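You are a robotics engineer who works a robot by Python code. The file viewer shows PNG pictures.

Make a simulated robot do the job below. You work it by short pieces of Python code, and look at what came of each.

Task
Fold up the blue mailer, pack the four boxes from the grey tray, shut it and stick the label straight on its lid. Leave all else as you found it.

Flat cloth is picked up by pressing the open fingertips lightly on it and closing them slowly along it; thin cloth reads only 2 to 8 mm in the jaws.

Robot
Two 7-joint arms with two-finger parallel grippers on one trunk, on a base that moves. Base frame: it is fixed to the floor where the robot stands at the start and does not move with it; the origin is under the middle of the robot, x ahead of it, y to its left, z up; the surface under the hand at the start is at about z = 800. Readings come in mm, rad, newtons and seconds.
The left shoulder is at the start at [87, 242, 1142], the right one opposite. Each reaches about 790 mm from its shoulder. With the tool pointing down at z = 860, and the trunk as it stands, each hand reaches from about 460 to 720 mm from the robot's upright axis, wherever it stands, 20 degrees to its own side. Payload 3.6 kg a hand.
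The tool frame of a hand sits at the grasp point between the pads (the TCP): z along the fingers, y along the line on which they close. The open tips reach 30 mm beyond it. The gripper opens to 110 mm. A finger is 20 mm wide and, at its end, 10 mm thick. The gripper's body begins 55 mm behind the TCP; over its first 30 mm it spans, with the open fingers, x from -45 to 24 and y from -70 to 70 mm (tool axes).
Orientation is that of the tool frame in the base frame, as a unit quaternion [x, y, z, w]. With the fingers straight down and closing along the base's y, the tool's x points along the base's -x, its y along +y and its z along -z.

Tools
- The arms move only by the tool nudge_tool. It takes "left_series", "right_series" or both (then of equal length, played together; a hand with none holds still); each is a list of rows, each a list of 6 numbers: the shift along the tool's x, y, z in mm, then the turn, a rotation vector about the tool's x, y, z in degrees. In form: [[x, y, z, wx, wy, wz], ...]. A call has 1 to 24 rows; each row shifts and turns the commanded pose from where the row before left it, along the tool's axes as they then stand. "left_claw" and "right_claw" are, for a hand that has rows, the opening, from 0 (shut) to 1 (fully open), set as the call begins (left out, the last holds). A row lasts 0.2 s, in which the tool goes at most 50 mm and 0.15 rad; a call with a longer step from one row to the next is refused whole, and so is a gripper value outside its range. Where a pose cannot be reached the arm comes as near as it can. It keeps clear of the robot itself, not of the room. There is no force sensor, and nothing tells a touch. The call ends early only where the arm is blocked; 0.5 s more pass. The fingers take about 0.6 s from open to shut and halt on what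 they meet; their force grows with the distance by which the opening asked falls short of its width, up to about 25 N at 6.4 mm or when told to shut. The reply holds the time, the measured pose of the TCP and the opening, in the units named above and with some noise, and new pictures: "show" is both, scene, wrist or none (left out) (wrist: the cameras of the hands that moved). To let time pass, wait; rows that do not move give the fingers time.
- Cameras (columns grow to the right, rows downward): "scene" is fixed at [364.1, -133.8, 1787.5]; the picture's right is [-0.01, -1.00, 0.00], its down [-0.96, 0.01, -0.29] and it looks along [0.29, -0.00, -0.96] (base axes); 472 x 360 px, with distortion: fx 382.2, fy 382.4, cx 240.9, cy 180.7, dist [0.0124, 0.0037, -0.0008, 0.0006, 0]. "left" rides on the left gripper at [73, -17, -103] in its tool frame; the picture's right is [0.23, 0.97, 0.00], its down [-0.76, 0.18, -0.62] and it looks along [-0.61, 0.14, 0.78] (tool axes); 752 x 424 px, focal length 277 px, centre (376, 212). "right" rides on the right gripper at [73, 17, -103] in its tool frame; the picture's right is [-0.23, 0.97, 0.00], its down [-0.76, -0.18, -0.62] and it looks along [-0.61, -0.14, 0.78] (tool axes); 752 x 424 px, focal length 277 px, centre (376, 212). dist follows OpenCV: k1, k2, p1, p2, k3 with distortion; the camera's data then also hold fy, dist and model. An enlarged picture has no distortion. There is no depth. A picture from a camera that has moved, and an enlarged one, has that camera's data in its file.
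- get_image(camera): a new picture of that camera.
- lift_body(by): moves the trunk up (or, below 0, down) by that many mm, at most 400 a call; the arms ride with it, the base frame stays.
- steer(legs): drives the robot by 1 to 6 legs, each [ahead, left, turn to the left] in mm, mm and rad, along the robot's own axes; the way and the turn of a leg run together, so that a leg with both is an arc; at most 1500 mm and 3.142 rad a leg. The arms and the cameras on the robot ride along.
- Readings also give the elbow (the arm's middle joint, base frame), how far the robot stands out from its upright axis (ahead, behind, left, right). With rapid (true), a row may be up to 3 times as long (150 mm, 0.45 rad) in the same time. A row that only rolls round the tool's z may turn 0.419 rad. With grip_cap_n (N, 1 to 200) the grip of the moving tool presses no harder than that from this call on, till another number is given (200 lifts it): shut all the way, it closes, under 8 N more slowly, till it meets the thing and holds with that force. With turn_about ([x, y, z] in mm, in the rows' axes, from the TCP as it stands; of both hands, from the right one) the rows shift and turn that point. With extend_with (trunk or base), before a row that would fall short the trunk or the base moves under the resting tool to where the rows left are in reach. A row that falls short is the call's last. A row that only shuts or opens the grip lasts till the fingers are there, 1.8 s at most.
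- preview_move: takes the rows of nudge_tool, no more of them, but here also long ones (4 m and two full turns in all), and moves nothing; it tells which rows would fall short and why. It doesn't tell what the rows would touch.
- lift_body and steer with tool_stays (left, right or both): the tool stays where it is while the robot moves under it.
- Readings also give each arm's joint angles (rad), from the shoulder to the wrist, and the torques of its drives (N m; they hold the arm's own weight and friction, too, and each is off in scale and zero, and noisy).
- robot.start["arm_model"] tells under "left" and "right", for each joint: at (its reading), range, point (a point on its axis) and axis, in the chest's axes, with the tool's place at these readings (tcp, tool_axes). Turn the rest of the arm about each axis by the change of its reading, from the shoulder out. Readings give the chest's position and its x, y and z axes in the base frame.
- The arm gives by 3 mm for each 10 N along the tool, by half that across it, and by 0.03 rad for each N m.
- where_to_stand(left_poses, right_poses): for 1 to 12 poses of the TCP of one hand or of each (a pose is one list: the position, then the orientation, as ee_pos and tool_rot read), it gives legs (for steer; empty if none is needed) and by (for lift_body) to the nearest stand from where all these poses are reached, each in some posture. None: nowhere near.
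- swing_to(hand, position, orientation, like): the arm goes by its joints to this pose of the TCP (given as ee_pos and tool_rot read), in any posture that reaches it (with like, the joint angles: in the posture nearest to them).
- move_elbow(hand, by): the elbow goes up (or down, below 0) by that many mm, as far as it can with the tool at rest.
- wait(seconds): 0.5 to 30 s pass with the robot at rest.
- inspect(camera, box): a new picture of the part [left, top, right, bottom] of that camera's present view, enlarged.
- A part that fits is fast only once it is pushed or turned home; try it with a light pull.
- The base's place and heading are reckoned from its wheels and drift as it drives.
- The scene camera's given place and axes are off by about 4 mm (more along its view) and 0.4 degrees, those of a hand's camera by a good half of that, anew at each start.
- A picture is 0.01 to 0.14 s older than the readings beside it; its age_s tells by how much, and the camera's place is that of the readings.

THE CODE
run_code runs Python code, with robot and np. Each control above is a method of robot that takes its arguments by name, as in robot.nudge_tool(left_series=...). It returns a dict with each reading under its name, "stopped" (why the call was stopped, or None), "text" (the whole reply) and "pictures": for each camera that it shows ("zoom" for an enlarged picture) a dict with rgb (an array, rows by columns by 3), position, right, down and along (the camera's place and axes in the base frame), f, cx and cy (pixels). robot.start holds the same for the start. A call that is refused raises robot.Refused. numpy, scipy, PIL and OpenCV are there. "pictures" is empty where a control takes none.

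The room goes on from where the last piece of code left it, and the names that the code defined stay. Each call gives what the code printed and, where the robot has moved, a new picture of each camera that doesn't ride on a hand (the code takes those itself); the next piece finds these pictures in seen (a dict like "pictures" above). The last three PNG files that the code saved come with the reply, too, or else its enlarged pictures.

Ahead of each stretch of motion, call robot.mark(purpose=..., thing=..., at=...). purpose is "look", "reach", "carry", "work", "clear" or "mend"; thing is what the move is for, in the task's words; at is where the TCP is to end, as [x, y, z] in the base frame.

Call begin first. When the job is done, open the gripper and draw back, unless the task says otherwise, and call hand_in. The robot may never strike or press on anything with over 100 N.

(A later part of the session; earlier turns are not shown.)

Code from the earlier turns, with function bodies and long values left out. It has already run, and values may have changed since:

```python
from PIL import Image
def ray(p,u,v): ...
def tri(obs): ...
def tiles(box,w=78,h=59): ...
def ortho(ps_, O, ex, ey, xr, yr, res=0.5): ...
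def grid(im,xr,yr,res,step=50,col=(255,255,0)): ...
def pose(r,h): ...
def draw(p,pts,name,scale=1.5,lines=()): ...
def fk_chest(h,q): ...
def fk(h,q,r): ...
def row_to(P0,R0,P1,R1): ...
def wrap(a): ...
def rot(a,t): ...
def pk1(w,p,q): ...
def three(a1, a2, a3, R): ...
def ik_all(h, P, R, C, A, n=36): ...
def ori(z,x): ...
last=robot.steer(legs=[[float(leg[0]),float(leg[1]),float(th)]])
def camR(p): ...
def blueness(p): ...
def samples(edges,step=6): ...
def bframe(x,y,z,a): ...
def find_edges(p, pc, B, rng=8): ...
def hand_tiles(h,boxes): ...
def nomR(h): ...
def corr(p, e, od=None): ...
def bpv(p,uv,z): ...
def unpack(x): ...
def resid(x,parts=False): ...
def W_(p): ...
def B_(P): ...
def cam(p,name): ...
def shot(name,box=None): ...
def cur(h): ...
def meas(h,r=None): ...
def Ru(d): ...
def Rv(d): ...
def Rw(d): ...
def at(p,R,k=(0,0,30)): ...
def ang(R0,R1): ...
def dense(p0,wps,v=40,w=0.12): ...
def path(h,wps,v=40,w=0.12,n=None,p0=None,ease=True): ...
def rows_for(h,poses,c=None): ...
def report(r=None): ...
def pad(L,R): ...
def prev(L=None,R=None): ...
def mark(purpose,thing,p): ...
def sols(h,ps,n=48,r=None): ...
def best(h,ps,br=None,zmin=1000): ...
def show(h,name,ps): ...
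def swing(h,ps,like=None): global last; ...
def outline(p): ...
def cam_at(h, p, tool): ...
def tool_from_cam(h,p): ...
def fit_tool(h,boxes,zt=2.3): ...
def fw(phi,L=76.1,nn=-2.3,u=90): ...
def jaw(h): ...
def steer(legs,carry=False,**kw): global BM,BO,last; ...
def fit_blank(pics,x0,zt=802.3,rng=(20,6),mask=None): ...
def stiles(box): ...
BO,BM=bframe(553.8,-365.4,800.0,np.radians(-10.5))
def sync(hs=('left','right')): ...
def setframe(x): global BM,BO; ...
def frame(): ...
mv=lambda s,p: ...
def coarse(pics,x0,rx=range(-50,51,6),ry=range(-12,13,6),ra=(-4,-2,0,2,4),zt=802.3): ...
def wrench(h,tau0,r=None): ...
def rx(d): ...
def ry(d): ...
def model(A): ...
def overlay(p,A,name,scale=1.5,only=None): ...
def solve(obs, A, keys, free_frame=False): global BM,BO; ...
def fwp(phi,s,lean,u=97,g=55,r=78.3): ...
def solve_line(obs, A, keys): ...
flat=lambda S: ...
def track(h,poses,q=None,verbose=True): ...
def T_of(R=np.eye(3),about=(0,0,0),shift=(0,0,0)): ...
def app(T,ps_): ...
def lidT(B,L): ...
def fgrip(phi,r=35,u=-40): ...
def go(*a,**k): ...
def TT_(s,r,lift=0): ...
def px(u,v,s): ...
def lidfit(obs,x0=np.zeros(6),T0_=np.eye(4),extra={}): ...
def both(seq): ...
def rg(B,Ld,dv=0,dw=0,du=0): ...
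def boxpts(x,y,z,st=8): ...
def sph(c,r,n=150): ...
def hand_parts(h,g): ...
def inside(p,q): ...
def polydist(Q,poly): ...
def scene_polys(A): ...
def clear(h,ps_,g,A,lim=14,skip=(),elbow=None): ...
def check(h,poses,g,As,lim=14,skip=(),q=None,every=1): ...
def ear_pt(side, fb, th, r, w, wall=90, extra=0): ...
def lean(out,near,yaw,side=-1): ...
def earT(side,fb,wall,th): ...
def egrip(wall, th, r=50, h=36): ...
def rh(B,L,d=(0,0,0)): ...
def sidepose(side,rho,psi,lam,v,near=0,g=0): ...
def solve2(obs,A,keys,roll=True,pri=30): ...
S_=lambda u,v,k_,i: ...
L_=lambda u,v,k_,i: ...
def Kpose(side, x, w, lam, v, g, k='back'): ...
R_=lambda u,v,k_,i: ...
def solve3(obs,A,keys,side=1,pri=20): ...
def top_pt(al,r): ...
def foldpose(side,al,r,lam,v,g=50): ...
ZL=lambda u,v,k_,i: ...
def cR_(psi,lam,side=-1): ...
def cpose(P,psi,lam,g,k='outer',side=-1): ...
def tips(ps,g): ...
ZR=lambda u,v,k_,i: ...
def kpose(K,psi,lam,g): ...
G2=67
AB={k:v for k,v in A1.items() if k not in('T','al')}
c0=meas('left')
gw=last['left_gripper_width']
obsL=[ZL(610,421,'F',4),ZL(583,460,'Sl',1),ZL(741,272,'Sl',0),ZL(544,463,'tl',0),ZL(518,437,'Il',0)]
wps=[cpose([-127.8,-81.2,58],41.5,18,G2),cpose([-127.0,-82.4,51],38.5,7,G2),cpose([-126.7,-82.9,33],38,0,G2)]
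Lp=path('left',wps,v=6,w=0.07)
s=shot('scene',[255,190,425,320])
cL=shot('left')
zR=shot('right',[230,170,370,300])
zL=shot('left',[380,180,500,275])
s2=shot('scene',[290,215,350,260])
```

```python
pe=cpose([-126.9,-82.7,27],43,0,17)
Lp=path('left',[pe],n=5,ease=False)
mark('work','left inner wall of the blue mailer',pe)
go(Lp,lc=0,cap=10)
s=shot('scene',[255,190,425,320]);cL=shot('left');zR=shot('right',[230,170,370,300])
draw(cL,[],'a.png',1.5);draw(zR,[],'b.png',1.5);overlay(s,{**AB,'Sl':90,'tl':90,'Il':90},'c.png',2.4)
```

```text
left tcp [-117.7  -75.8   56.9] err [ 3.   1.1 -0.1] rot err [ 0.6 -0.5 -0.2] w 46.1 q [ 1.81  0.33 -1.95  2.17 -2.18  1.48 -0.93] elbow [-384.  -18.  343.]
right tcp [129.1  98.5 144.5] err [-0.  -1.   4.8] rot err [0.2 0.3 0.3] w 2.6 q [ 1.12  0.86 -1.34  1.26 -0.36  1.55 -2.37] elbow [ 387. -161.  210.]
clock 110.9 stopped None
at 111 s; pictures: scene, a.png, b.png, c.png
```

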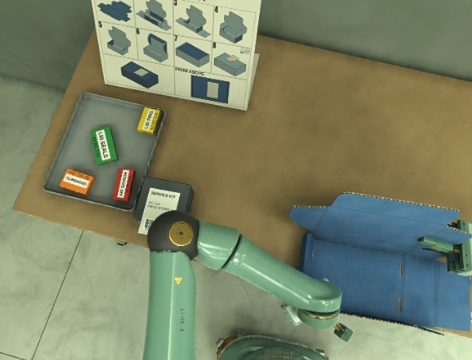

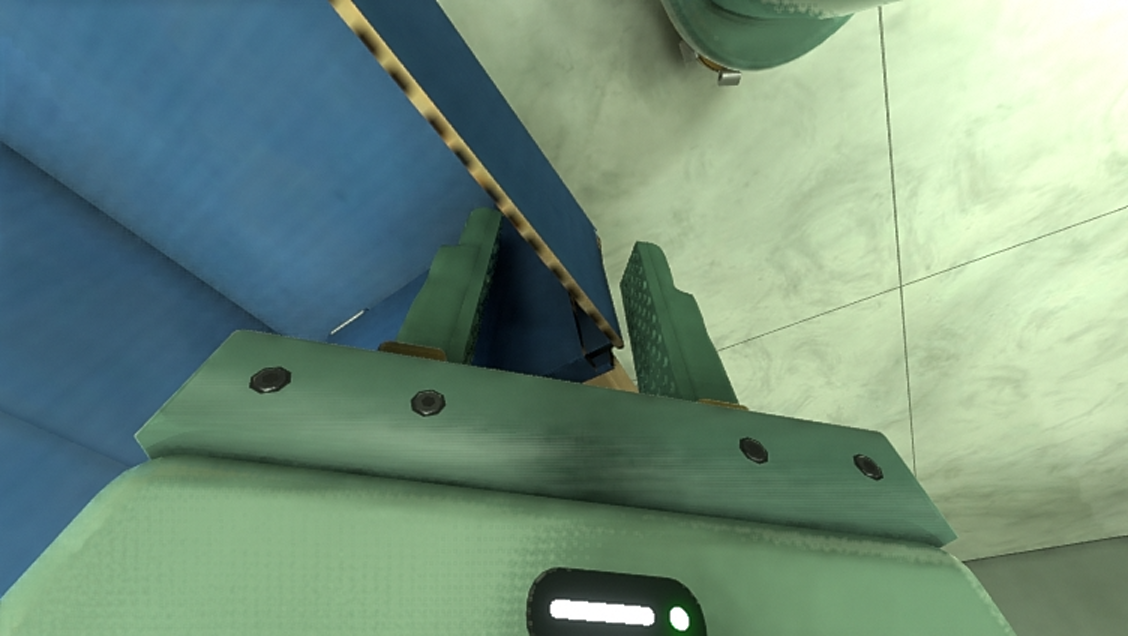

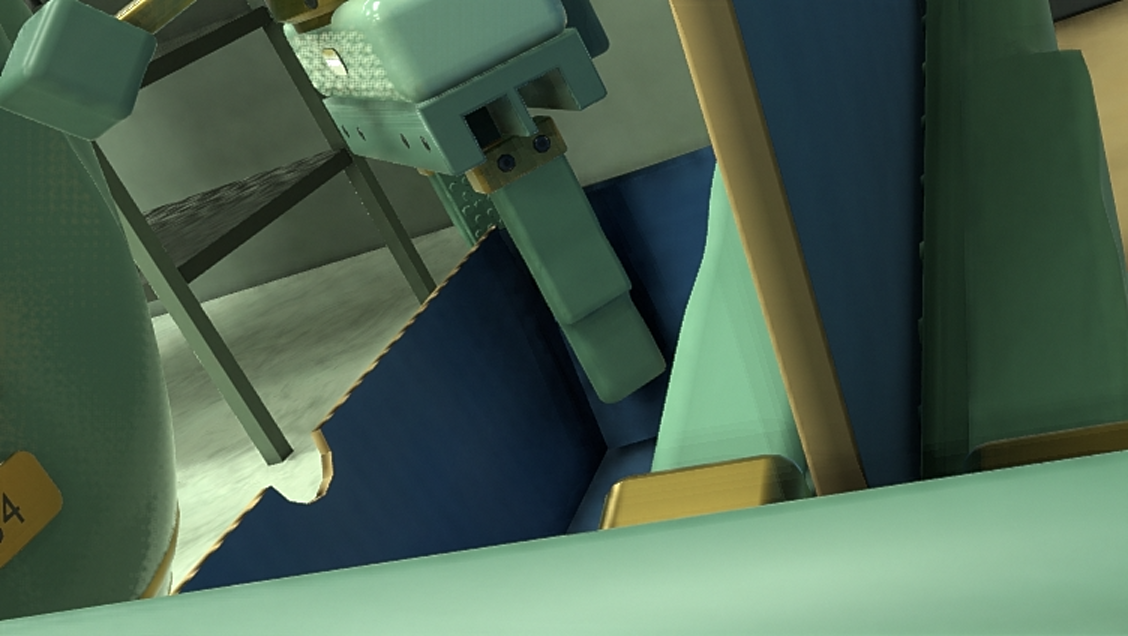

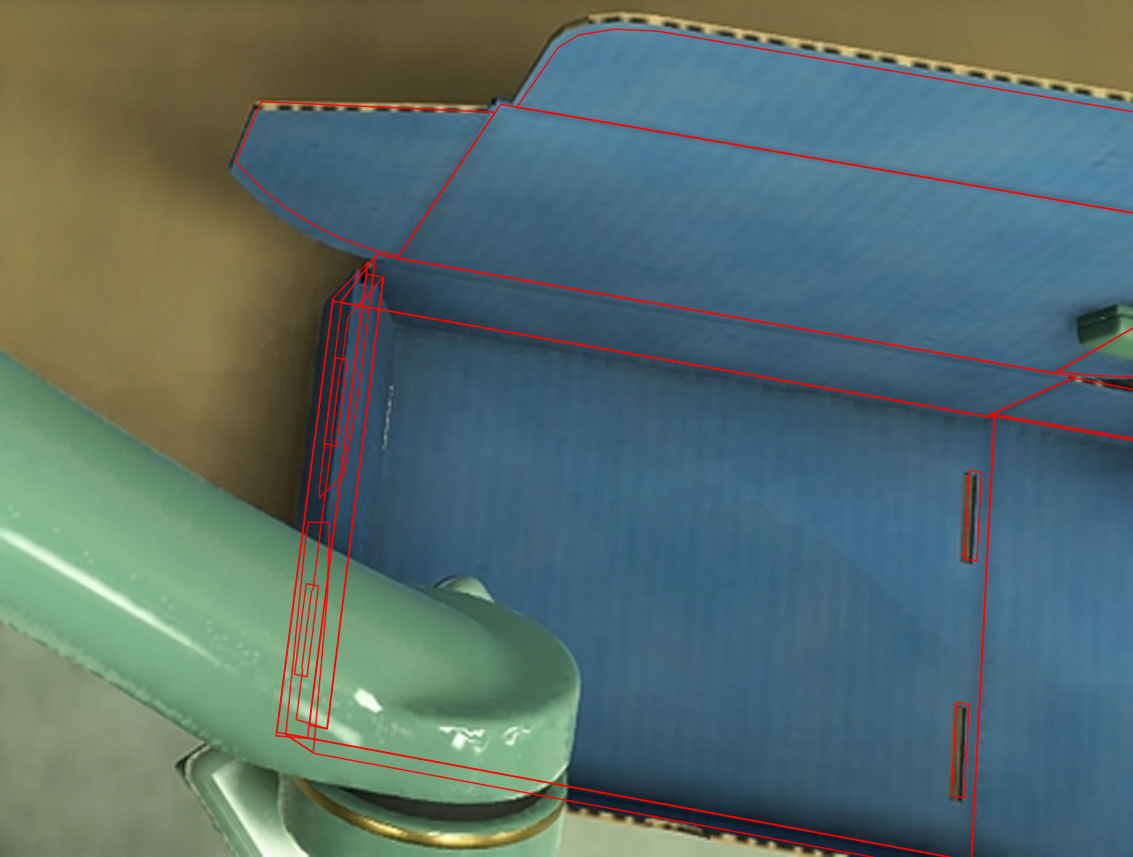

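```python
r=robot.inspect(camera='left',box=[300,130,480,275]);print({k:v for k,v in r.items() if k not in('pictures','text')})
zL=cam(r['pictures']['zoom'],'left');draw(zL,[],'a.png',1.5)
s2=shot('scene',[290,215,350,260]);overlay(s2,{**AB,'tl':80,'Il':80,'Sl':90},'b.png',2,only=['Sl','Il','tl','B','slotl1'])
print(last['text'])
```

```text
{'stopped': None, '2.92 times; it has an f, cx and cy of its own': ''}
clock: 110.9
left_ee_pos: [360.1, -275.3, 856.9]
left_tool_rot: [-0.282, 0.959, -0.006, 0.003]
left_gripper_width: 46.1
left_joint angles: [1.808, 0.326, -1.948, 2.171, -2.183, 1.477, -0.927]
left_joint torques: [14.67, 0.35, 2.24, 3.28, 1.58, 1.34, -0.07]
left_elbow: [463.2, -22.9, 1143.0]
right_ee_pos: [488.5, -548.8, 944.5]
right_tool_rot: [0.498, 0.349, 0.58, -0.543]
right_gripper_width: 2.6
right_joint angles: [1.115, 0.862, -1.339, 1.264, -0.365, 1.55, -2.374]
right_joint torques: [7.94, 4.84, 1.2, -1.12, -0.91, -1.17, -0.17]
right_elbow: [187.5, -757.5, 1009.7]
left joints allow a turn about the tool's z of: [2.269, -4.538]
trunk travel left (down, up): [-258.0, 505.0]
robot x, y, heading: [15.6, -249.7, -0.203]
stands out: [583.0, 301.0, 385.0, 528.0]
chest position: [80.9, -264.7, 1142.3]
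chest axes: [[0.9616, -0.1987, -0.1892], [0.2023, 0.9793, 0.0], [0.1853, -0.0383, 0.9819]]
at 112 s; pictures: a.png, b.png
```

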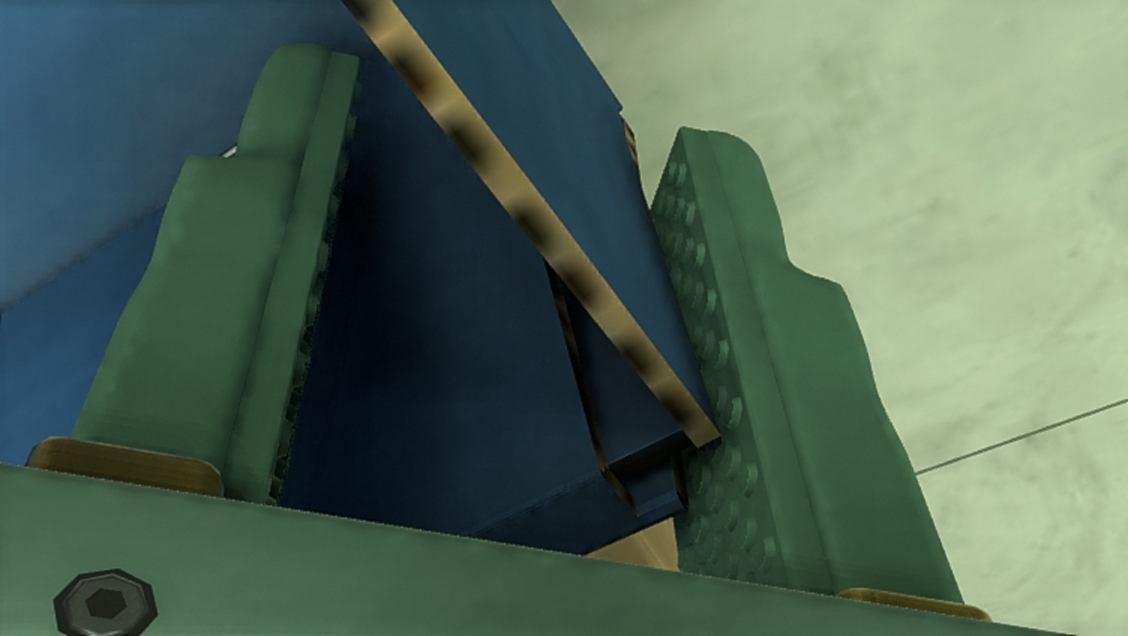

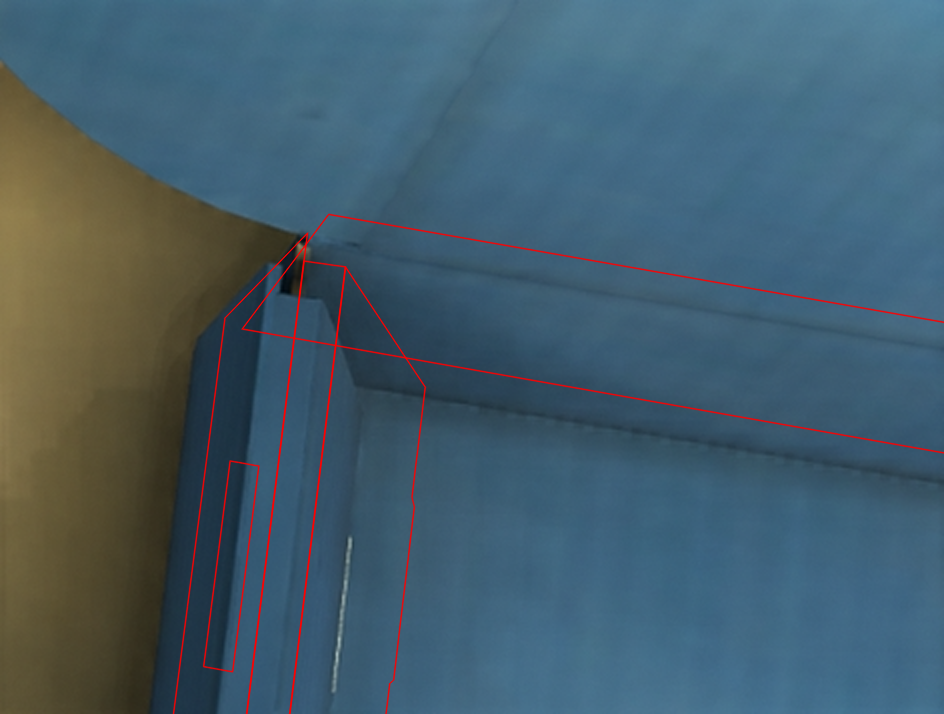

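```python
go([cur('left')],lc=0,cap=200)
zL=shot('left',[300,130,480,275]);draw(zL,[],'a.png',1.5);zR=shot('right',[230,170,370,300]);draw(zR,[],'c.png',1.5)
s2=shot('scene',[290,215,350,260]);overlay(s2,{**AB,'tl':90,'Il':90,'Sl':90},'b.png',2,only=['Sl','Il','tl','B','slotl1'])
print(last['text'][:300])
```

```text
left tcp [-119.8  -77.9   58.4] err [ 0.9 -1.   1.4] rot err [ 0.8 -0.5 -0.3] w 28.8 q [ 1.81  0.33 -1.95  2.18 -2.19  1.48 -0.92] elbow [-384.  -18.  344.]
right tcp [129.4  99.2 144.5] err [ 0.2 -0.2  4.8] rot err [0.3 0.4 0.6] w 2.6 q [ 1.11  0.86 -1.34  1.26 -0.36  1.55 -2.38] elbow [ 387. -161.  207.]
clock 112.5 stopped None
clock: 112.5
left_ee_pos: [358.4, -272.9, 858.4]
left_tool_rot: [-0.281, 0.96, -0.007, 0.004]
left_gripper_width: 28.8
left_joint angles: [1.81, 0.33, -1.948, 2.18, -2.19, 1.475, -0.922]
left_joint torques: [15.89, 1.43, 3.12, 0.75, 0.88, 0.81, 0.03]
left_elbow: [463.8, -23.0, 1143.7]
right_ee_pos:
at 113 s; pictures: scene, a.png, c.png, b.png
```

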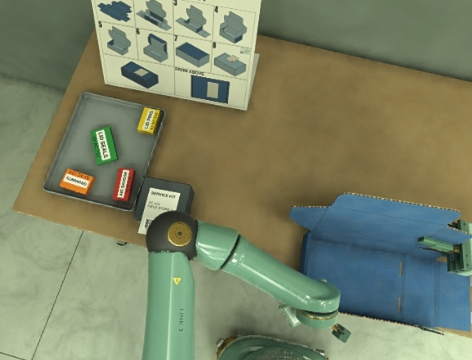

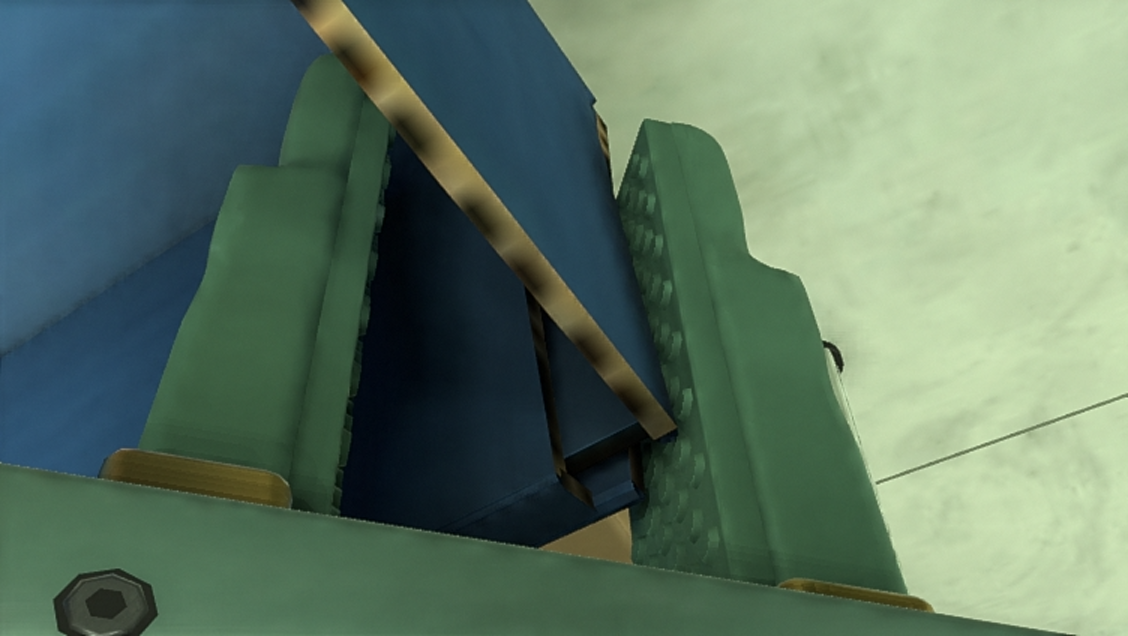

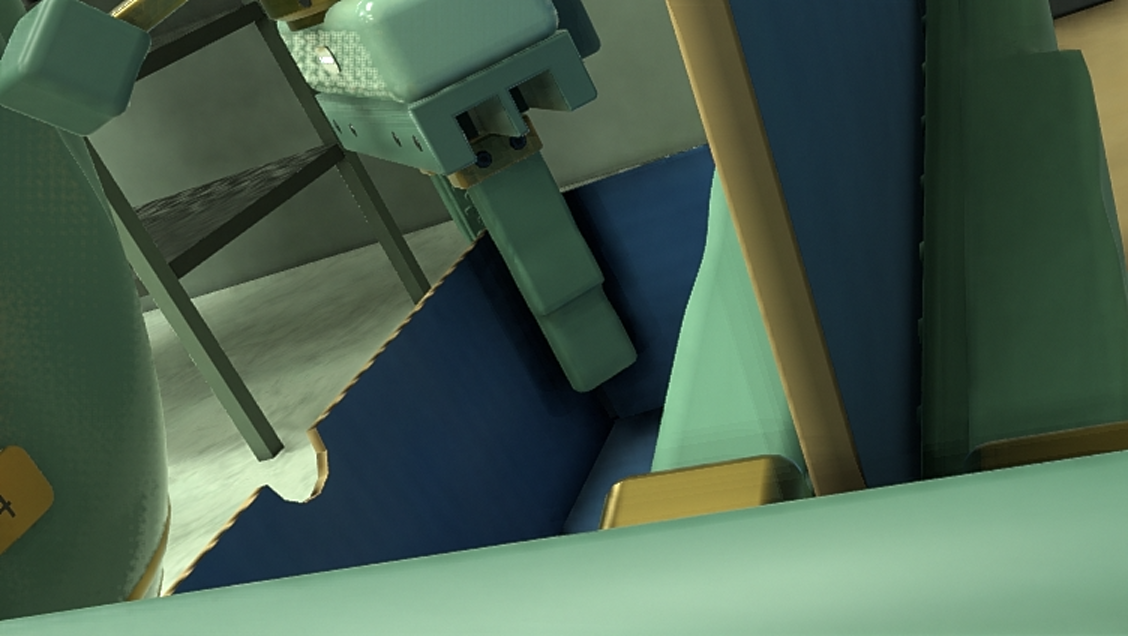

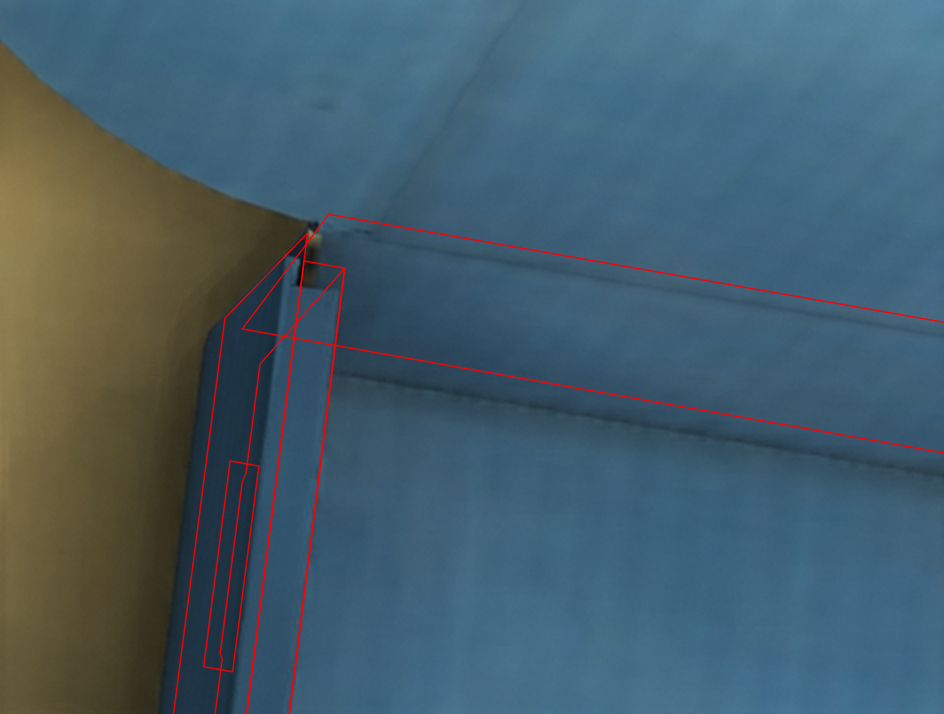

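```python
c0=cur('left');print(tips(c0,32))
pe=cpose([-129.3,-85.5,27],57,0,25)
print(pe[0],tips(pe,27))
Lp=path('left',[pe],n=4,ease=False);prev(Lp)
mark('work','left inner wall of the blue mailer',pe)
go(Lp)
zL=shot('left',[300,130,480,275]);draw(zL,[],'a.png',1.5);zR=shot('right',[280,230,350,280]);draw(zR,[],'c.png',1.5)
s2=shot('scene',[290,215,350,260]);overlay(s2,{**AB,'tl':90,'Il':90,'Sl':90},'b.png',2,only=['Sl','Il','tl','B','slotl1'])
print(last['text'])
```

```text
[[-132.4, -87.8, 27.0], [-109.0, -66.0, 27.0]]
[-122.492   -75.0166   57.    ] [[-129.8, -86.3, 27.0], [-115.1, -63.7, 27.0]]
preview: every row is in reach
left tcp [-120.3  -75.4   56.8] err [ 2.2 -0.3 -0.2] rot err [ 0.2 -0.1 -1. ] w 20.7 q [ 1.78  0.34 -1.92  2.17 -2.2   1.52 -0.73] elbow [-392.  -22.  335.]
right tcp [130.5  99.5 144.2] err [1.3 0.1 4.5] rot err [0.4 0.4 0.3] w 2.6 q [ 1.11  0.86 -1.34  1.26 -0.36  1.55 -2.38] elbow [ 384. -161.  212.]
clock 114.5 stopped None
clock: 114.5
left_ee_pos: [361.0, -272.8, 856.8]
left_tool_rot: [-0.39, 0.921, -0.002, 0.001]
left_gripper_width: 20.7
left_joint angles: [1.778, 0.344, -1.922, 2.169, -2.203, 1.52, -0.73]
left_joint torques: [15.79, 1.2, 3.98, -0.41, 0.53, 1.12, 0.37]
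left_elbow: [461.1, -15.0, 1135.2]
right_ee_pos: [489.3, -550.3, 944.2]
right_tool_rot: [0.496, 0.349, 0.581, -0.542]
right_gripper_width: 2.6
right_joint angles: [1.114, 0.862, -1.337, 1.264, -0.361, 1.548, -2.379]
right_joint torques: [7.3, 4.38, 1.21, -0.49, -1.04, -0.63, -0.08]
right_elbow: [188.2, -754.8, 1012.2]
left joints allow a turn about the tool's z of: [2.443, -4.189]
trunk travel left (down, up): [-258.0, 505.0]
robot x, y, heading: [15.6, -249.7, -0.203]
stands out: [583.0, 301.0, 388.0, 528.0]
chest position: [81.9, -265.4, 1143.1]
chest axes: [[0.9617, -0.1988, -0.189], [0.2024, 0.9793, 0.0], [0.185, -0.0383, 0.982]]
at 116 s; pictures: scene, a.png, c.png, b.png
```

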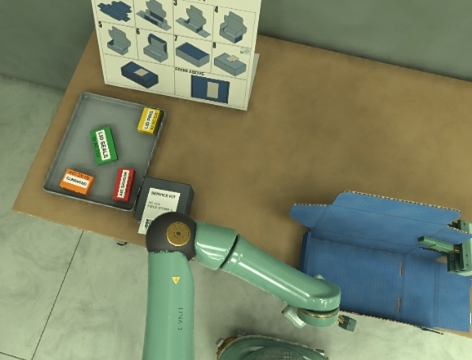

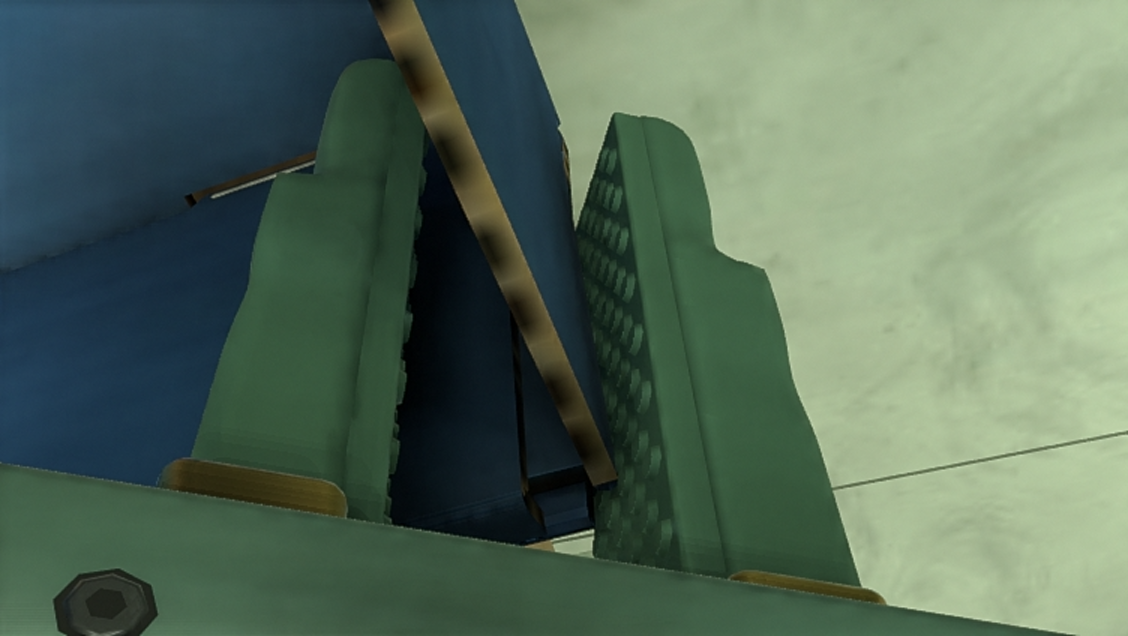

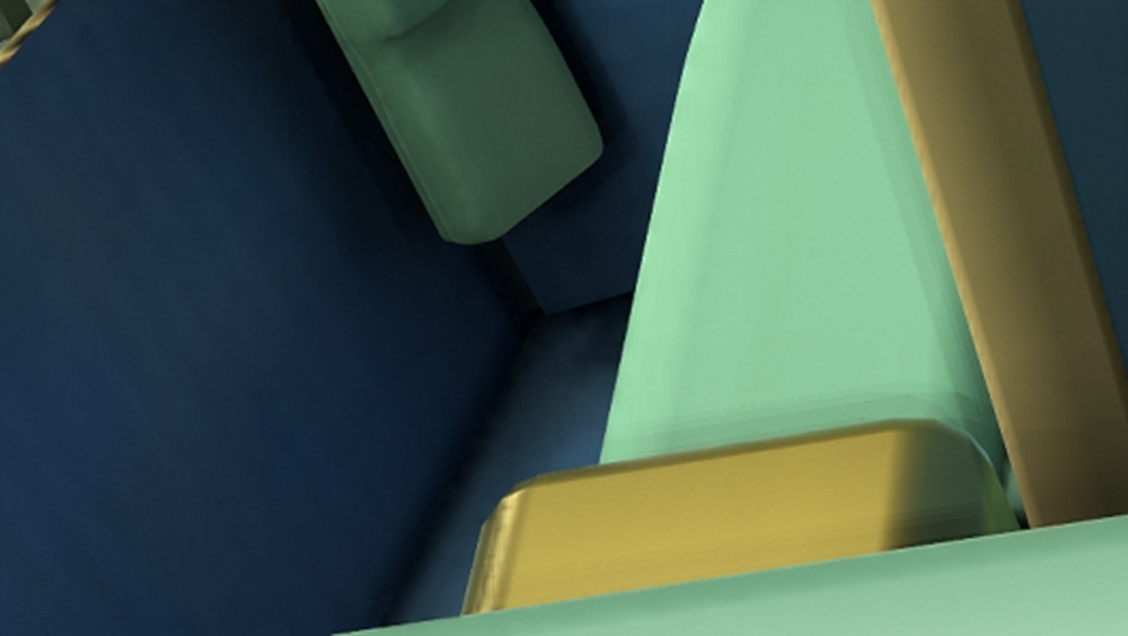

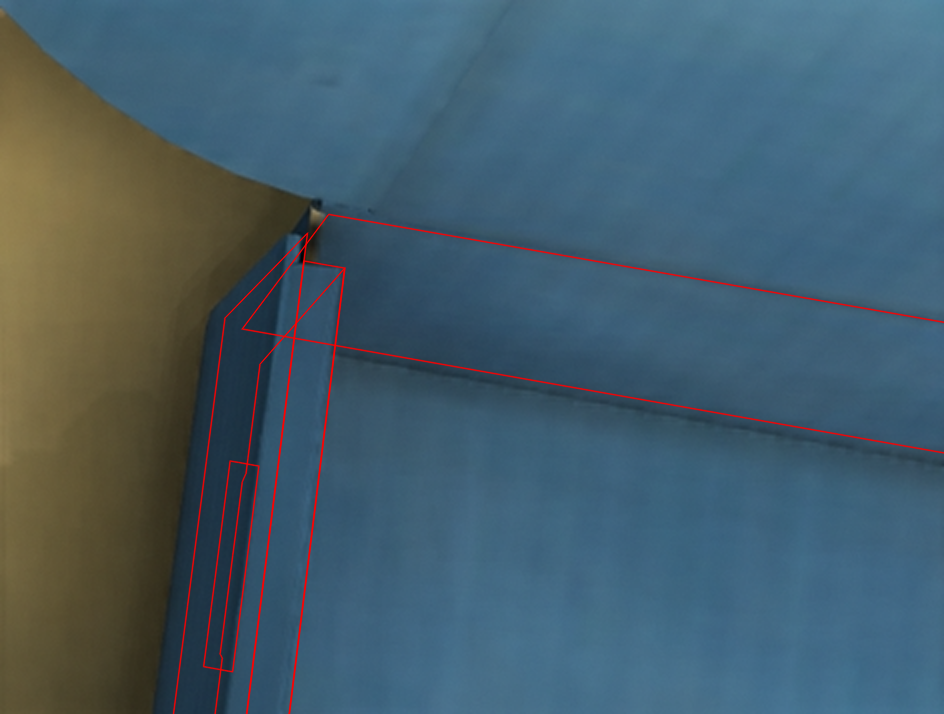

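```python
z1=shot('left',[315,150,385,190]);draw(z1,[],'a.png',1.5)
cL=shot('left');draw(cL,[],'b.png',1.5)
z2=shot('left',[400,220,470,275]);im=draw(z2,[],None,1.5);Image.fromarray(np.clip(im.astype(float)*2.2,0,255).astype(np.uint8)).save('c.png')
```

```text
at 119 s; pictures: a.png, b.png, c.png
```

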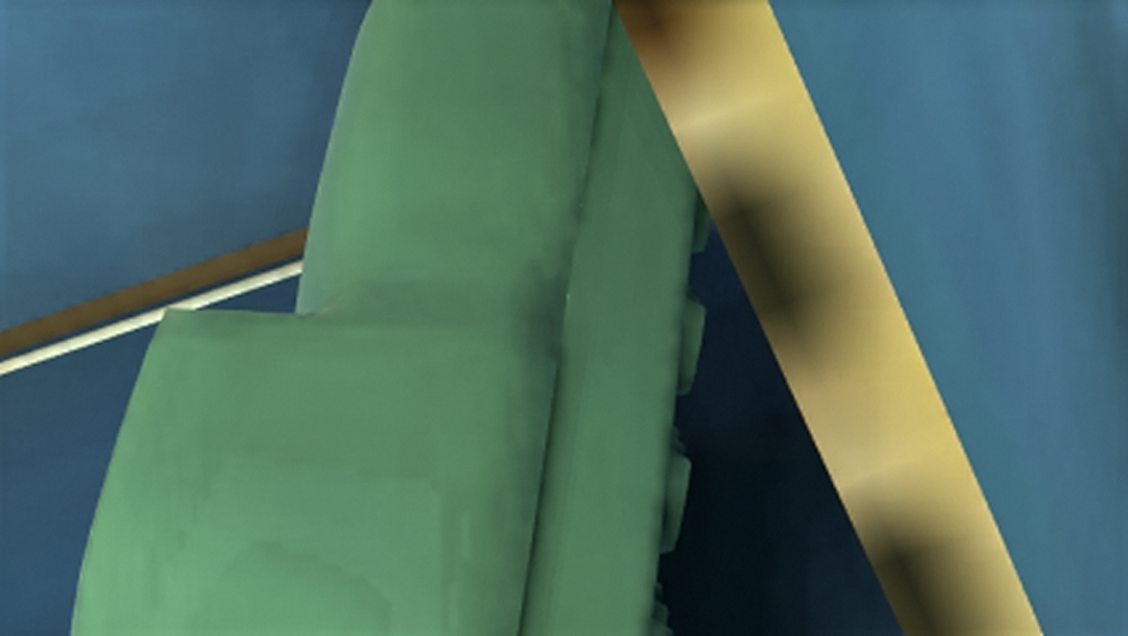

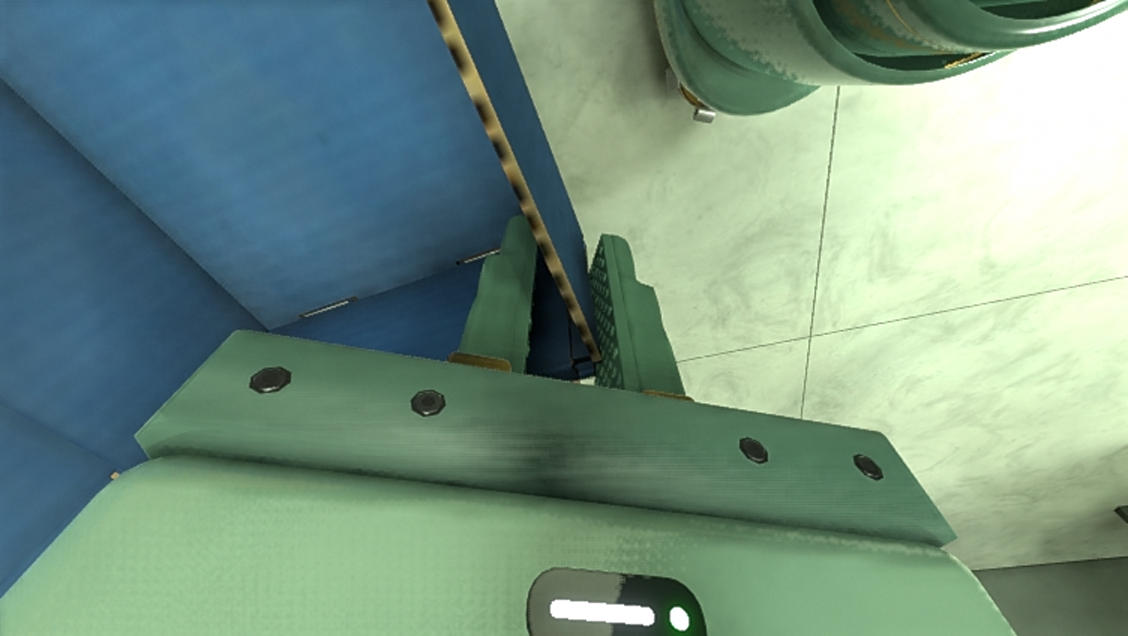

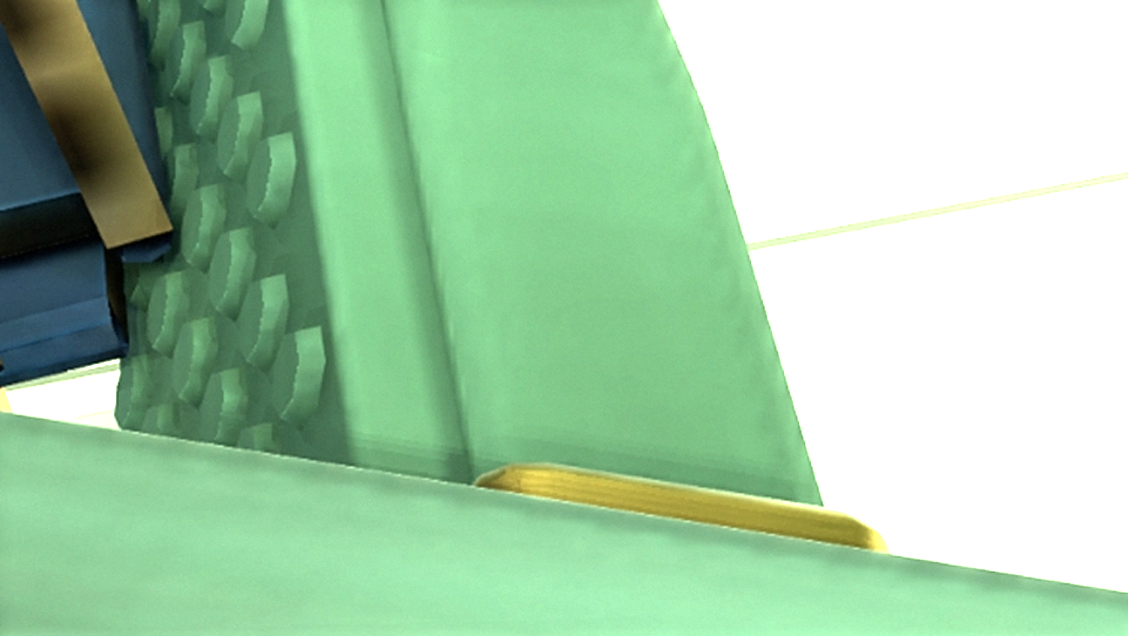

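```python
z1=shot('left',[185,185,255,225]);im=draw(z1,[],None,1.5);Image.fromarray(np.clip(im.astype(float)*1.6,0,255).astype(np.uint8)).save('a.png')
z2=shot('left',[275,155,345,195]);im=draw(z2,[],None,1.5);Image.fromarray(np.clip(im.astype(float)*1.6,0,255).astype(np.uint8)).save('b.png')
print(B_(z1['position']))
r=robot.get_image(camera='left');print(r['text'])
```

```text
[ -50.2677 -103.8961  160.0422]
taken
at 122 s; pictures: a.png, b.png
```

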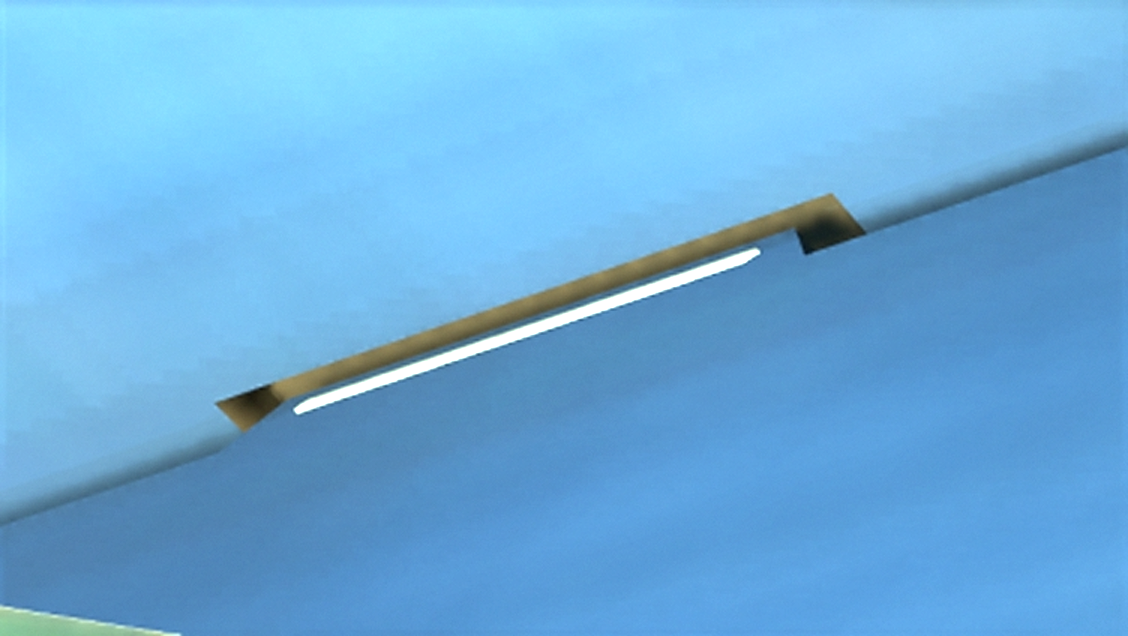

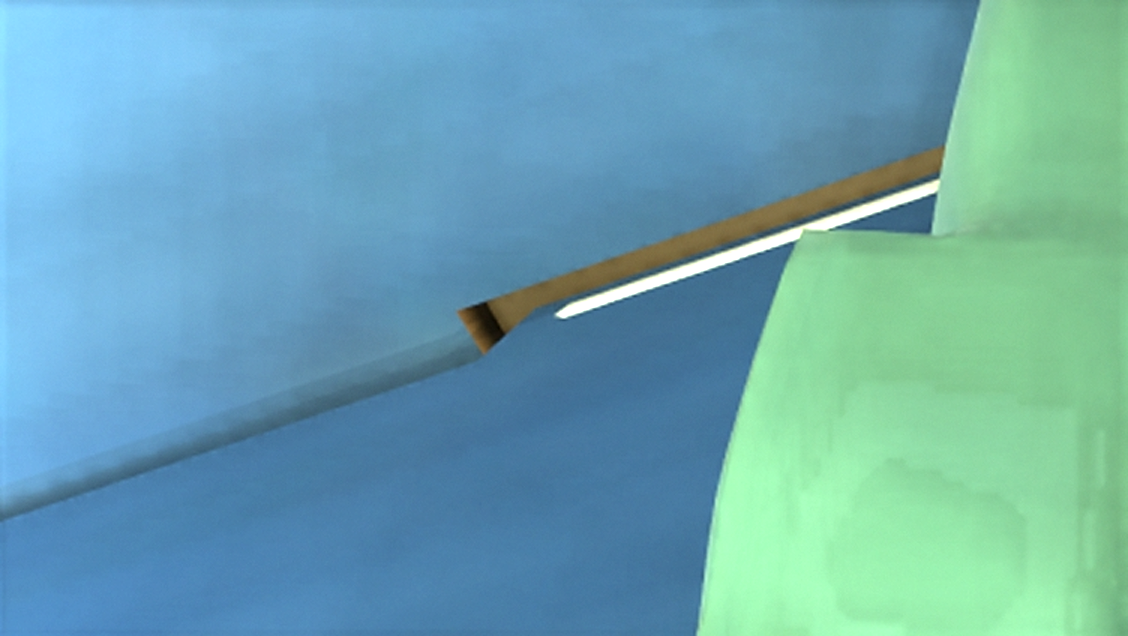

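```python
c0=cur('left');pe=(c0[0]+[0,0,-11],c0[1])
mark('work','tabs of the left inner wall of the blue mailer',pe)
go(path('left',[pe],n=4,ease=False),lc=0,cap=16)
print(last['text'][-700:])
def bright(p,name,sc=1.5,g=1.6):
    im=draw(p,[],None,sc);Image.fromarray(np.clip(im.astype(float)*g,0,255).astype(np.uint8)).save(name)
z1=shot('left',[170,175,260,228]);bright(z1,'a.png');cL=shot('left');draw(cL,[],'b.png',1.5)
```

```text
left tcp [-120.   -76.7   50.5] err [ 2.5 -1.7  4.5] rot err [ 0.5  0.2 -0.3] w 17.8 q [ 1.77  0.33 -1.93  2.16 -2.22  1.52 -0.7 ] elbow [-390.  -20.  327.]
right tcp [129.9  97.6 144.3] err [ 0.7 -1.9  4.6] rot err [0.6 0.3 0. ] w 2.6 q [ 1.11  0.86 -1.34  1.26 -0.36  1.55 -2.38] elbow [ 388. -161.  206.]
clock 124.0 stopped None
int torques: [13.22, 1.08, 0.12, -1.42, -0.66, 0.56, -0.16]
left_elbow: [462.8, -17.3, 1127.3]
right_ee_pos: [487.5, -549.4, 944.3]
right_tool_rot: [0.497, 0.35, 0.583, -0.54]
right_gripper_width: 2.6
right_joint angles: [1.112, 0.862, -1.337, 1.262, -0.363, 1.548, -2.381]
right_joint torques: [7.56, 4.76, 1.45, -0.23, -0.84, -0.56, 0.01]
right_elbow: [187.8, -758.2, 1005.8]
left joints allow a turn about the tool's z of: [2.618, -4.189]
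trunk travel left (down, up): [-258.0, 505.0]
robot x, y, heading: [15.5, -249.6, -0.203]
stands out: [582.0, 301.0, 386.0, 528.0]
chest position: [80.2, -265.2, 1143.3]
chest axes: [[0.9619, -0.1986, -0.1878], [0.2022, 0.9793, 0.0], [0.184, -0.038, 0.9822]]
at 125 s; pictures: scene, a.png, b.png
```

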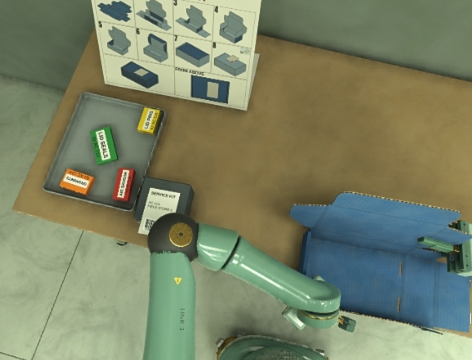

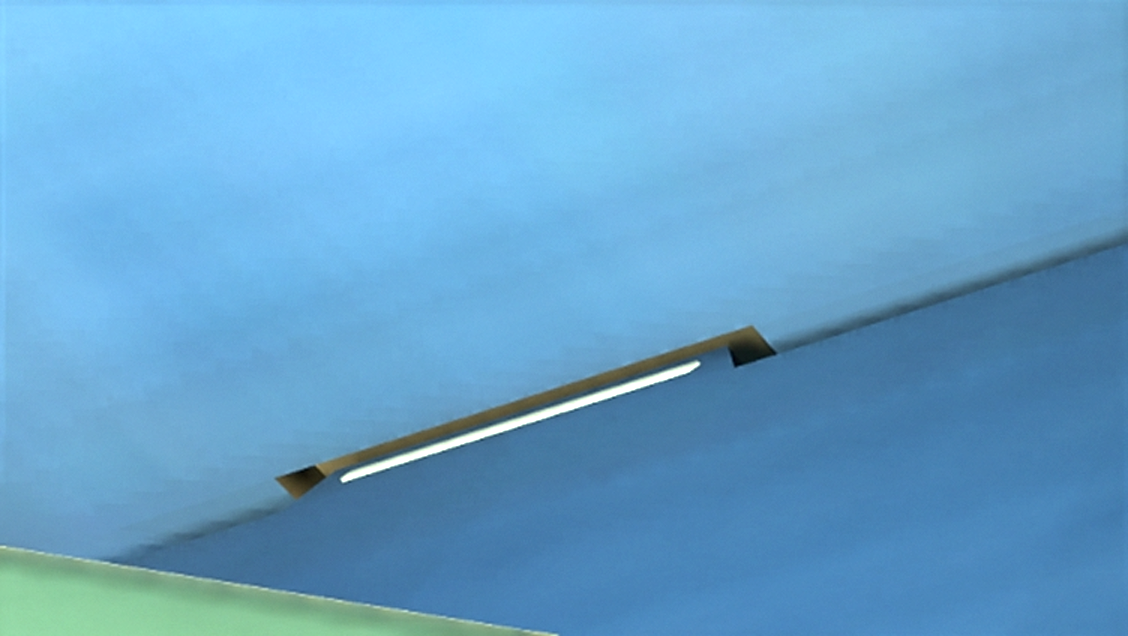

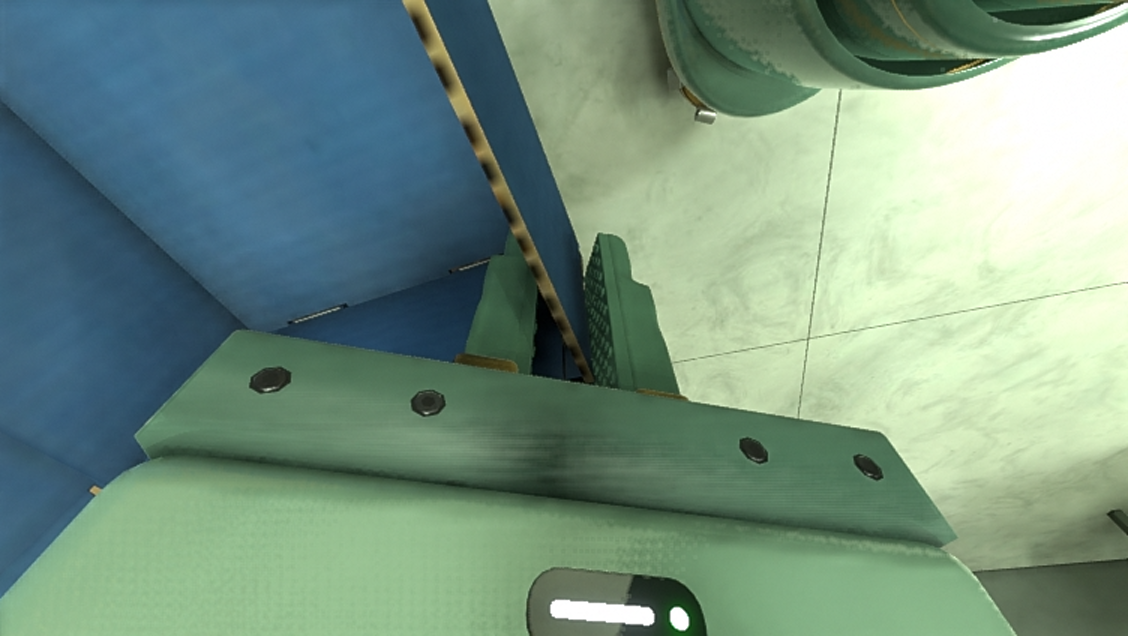

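```python
def onp(p,u,v,w,sc=1.5):
    o,d=ray(p,*px(u,v,sc));o=B_(o);d=BM.T@d;return o+d*(w-o[2])/d[2]
for nm,(a,b) in {'slot far':(276,479),'slot near':(752,325),'slot far end/wall':(297,498),'slot near end/wall':(777,354),'root near':(735,366),'tab tip near':(728,346),'tab tip far':(330,473),'white near':(700,364),'white far':(341,481)}.items():
    print(nm,onp(z1,a,b,3).round(2))
print(B_(z1['position']))
z3=shot('left',[185,195,240,226]);bright(z3,'a.png',1.5,2.0)
z4=shot('left',[285,160,340,191]);bright(z4,'b.png',1.5,2.0)
z5=shot('right',[285,235,335,270]);bright(z5,'c.png',1.5,3.0)
```

```text
slot far [-120.77   61.89    3.  ]
slot near [-120.92   27.9     3.  ]
slot far end/wall [-122.35   61.79    3.  ]
slot near end/wall [-123.12   27.9     3.  ]
root near [-123.02   30.74    3.  ]
tab tip near [-121.69   30.18    3.  ]
tab tip far [-121.48   58.54    3.  ]
white near [-122.22   32.55    3.  ]
white far [-122.19   58.37    3.  ]
[ -49.2542 -105.0383  153.4434]
at 128 s; pictures: a.png, b.png, c.png
```

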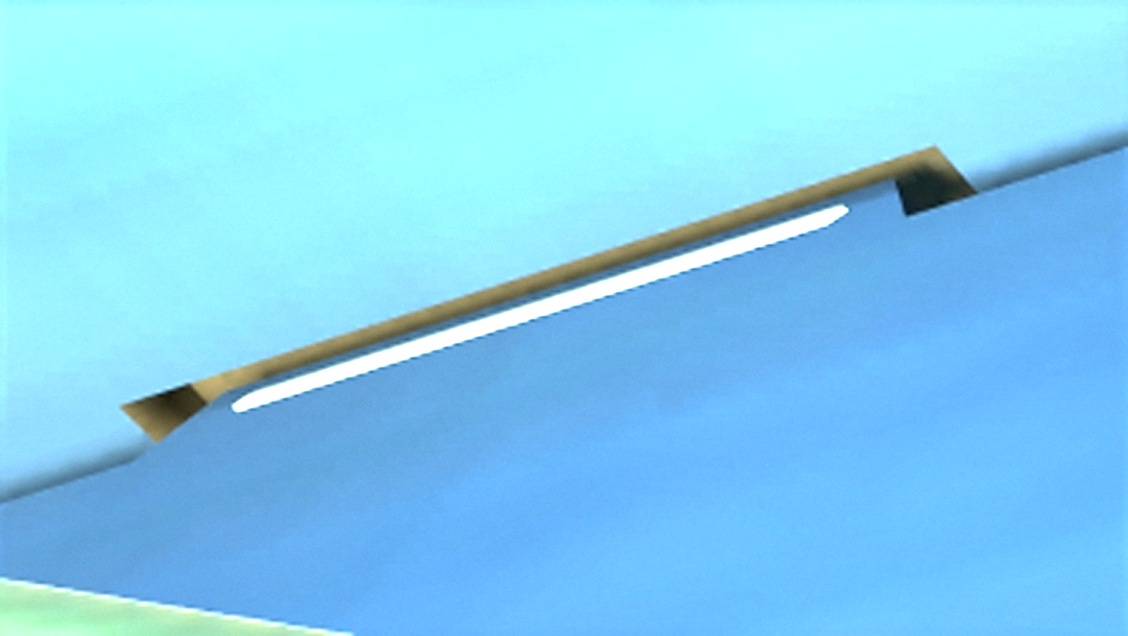

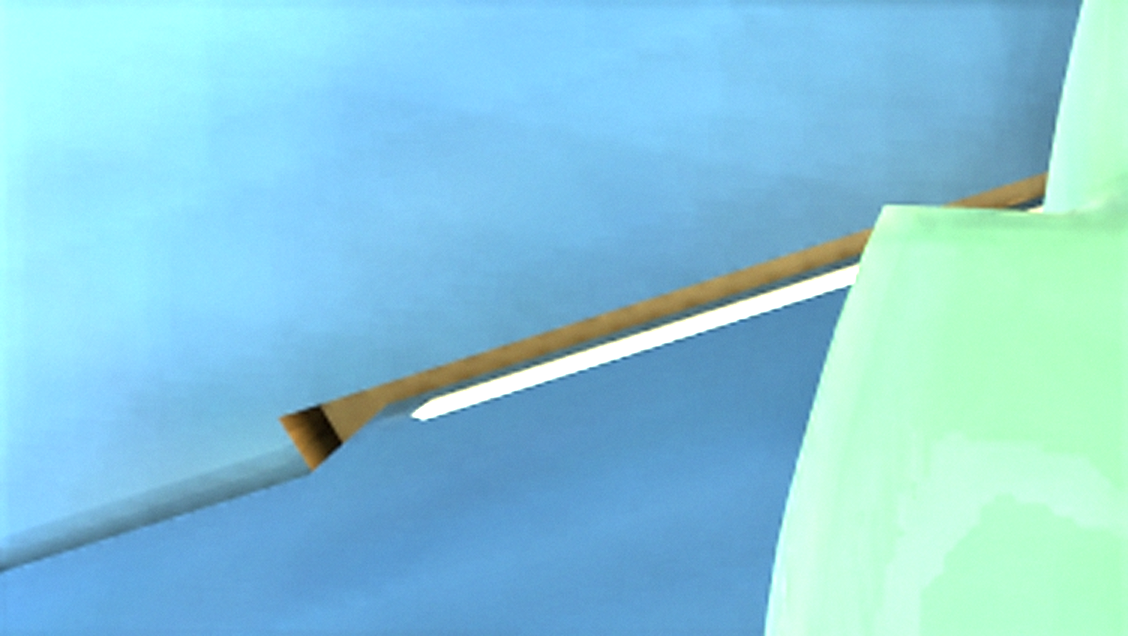

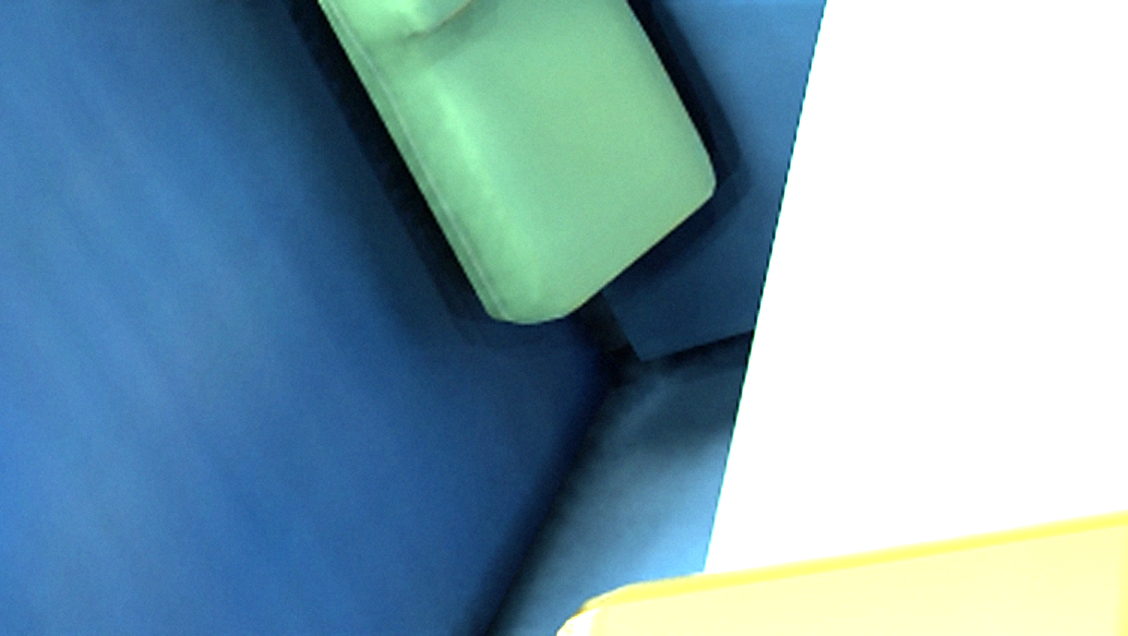

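```python
c0=cur('left');pe=(c0[0]+[-3,0,-9],c0[1])
mark('work','tabs of the left inner wall of the blue mailer',pe)
go(path('left',[pe],n=3,ease=False),lc=0,cap=200)
z1=shot('left',[160,190,230,230]);bright(z1,'a.png');cL=shot('left');draw(cL,[],'b.png',1.5)
```

```text
left tcp [-119.4  -78.    49.1] err [ 6.  -2.9 12.1] rot err [ 0.8  0.3 -0.8] w 17.3 q [ 1.76  0.34 -1.94  2.16 -2.23  1.51 -0.71] elbow [-390.  -20.  327.]
right tcp [129.5  97.3 145.6] err [ 0.4 -2.1  5.9] rot err [0.8 0.3 0.1] w 2.6 q [ 1.11  0.86 -1.34  1.26 -0.36  1.55 -2.38] elbow [ 388. -161.  206.]
clock 128.6 stopped None
at 129 s; pictures: scene, a.png, b.png
```

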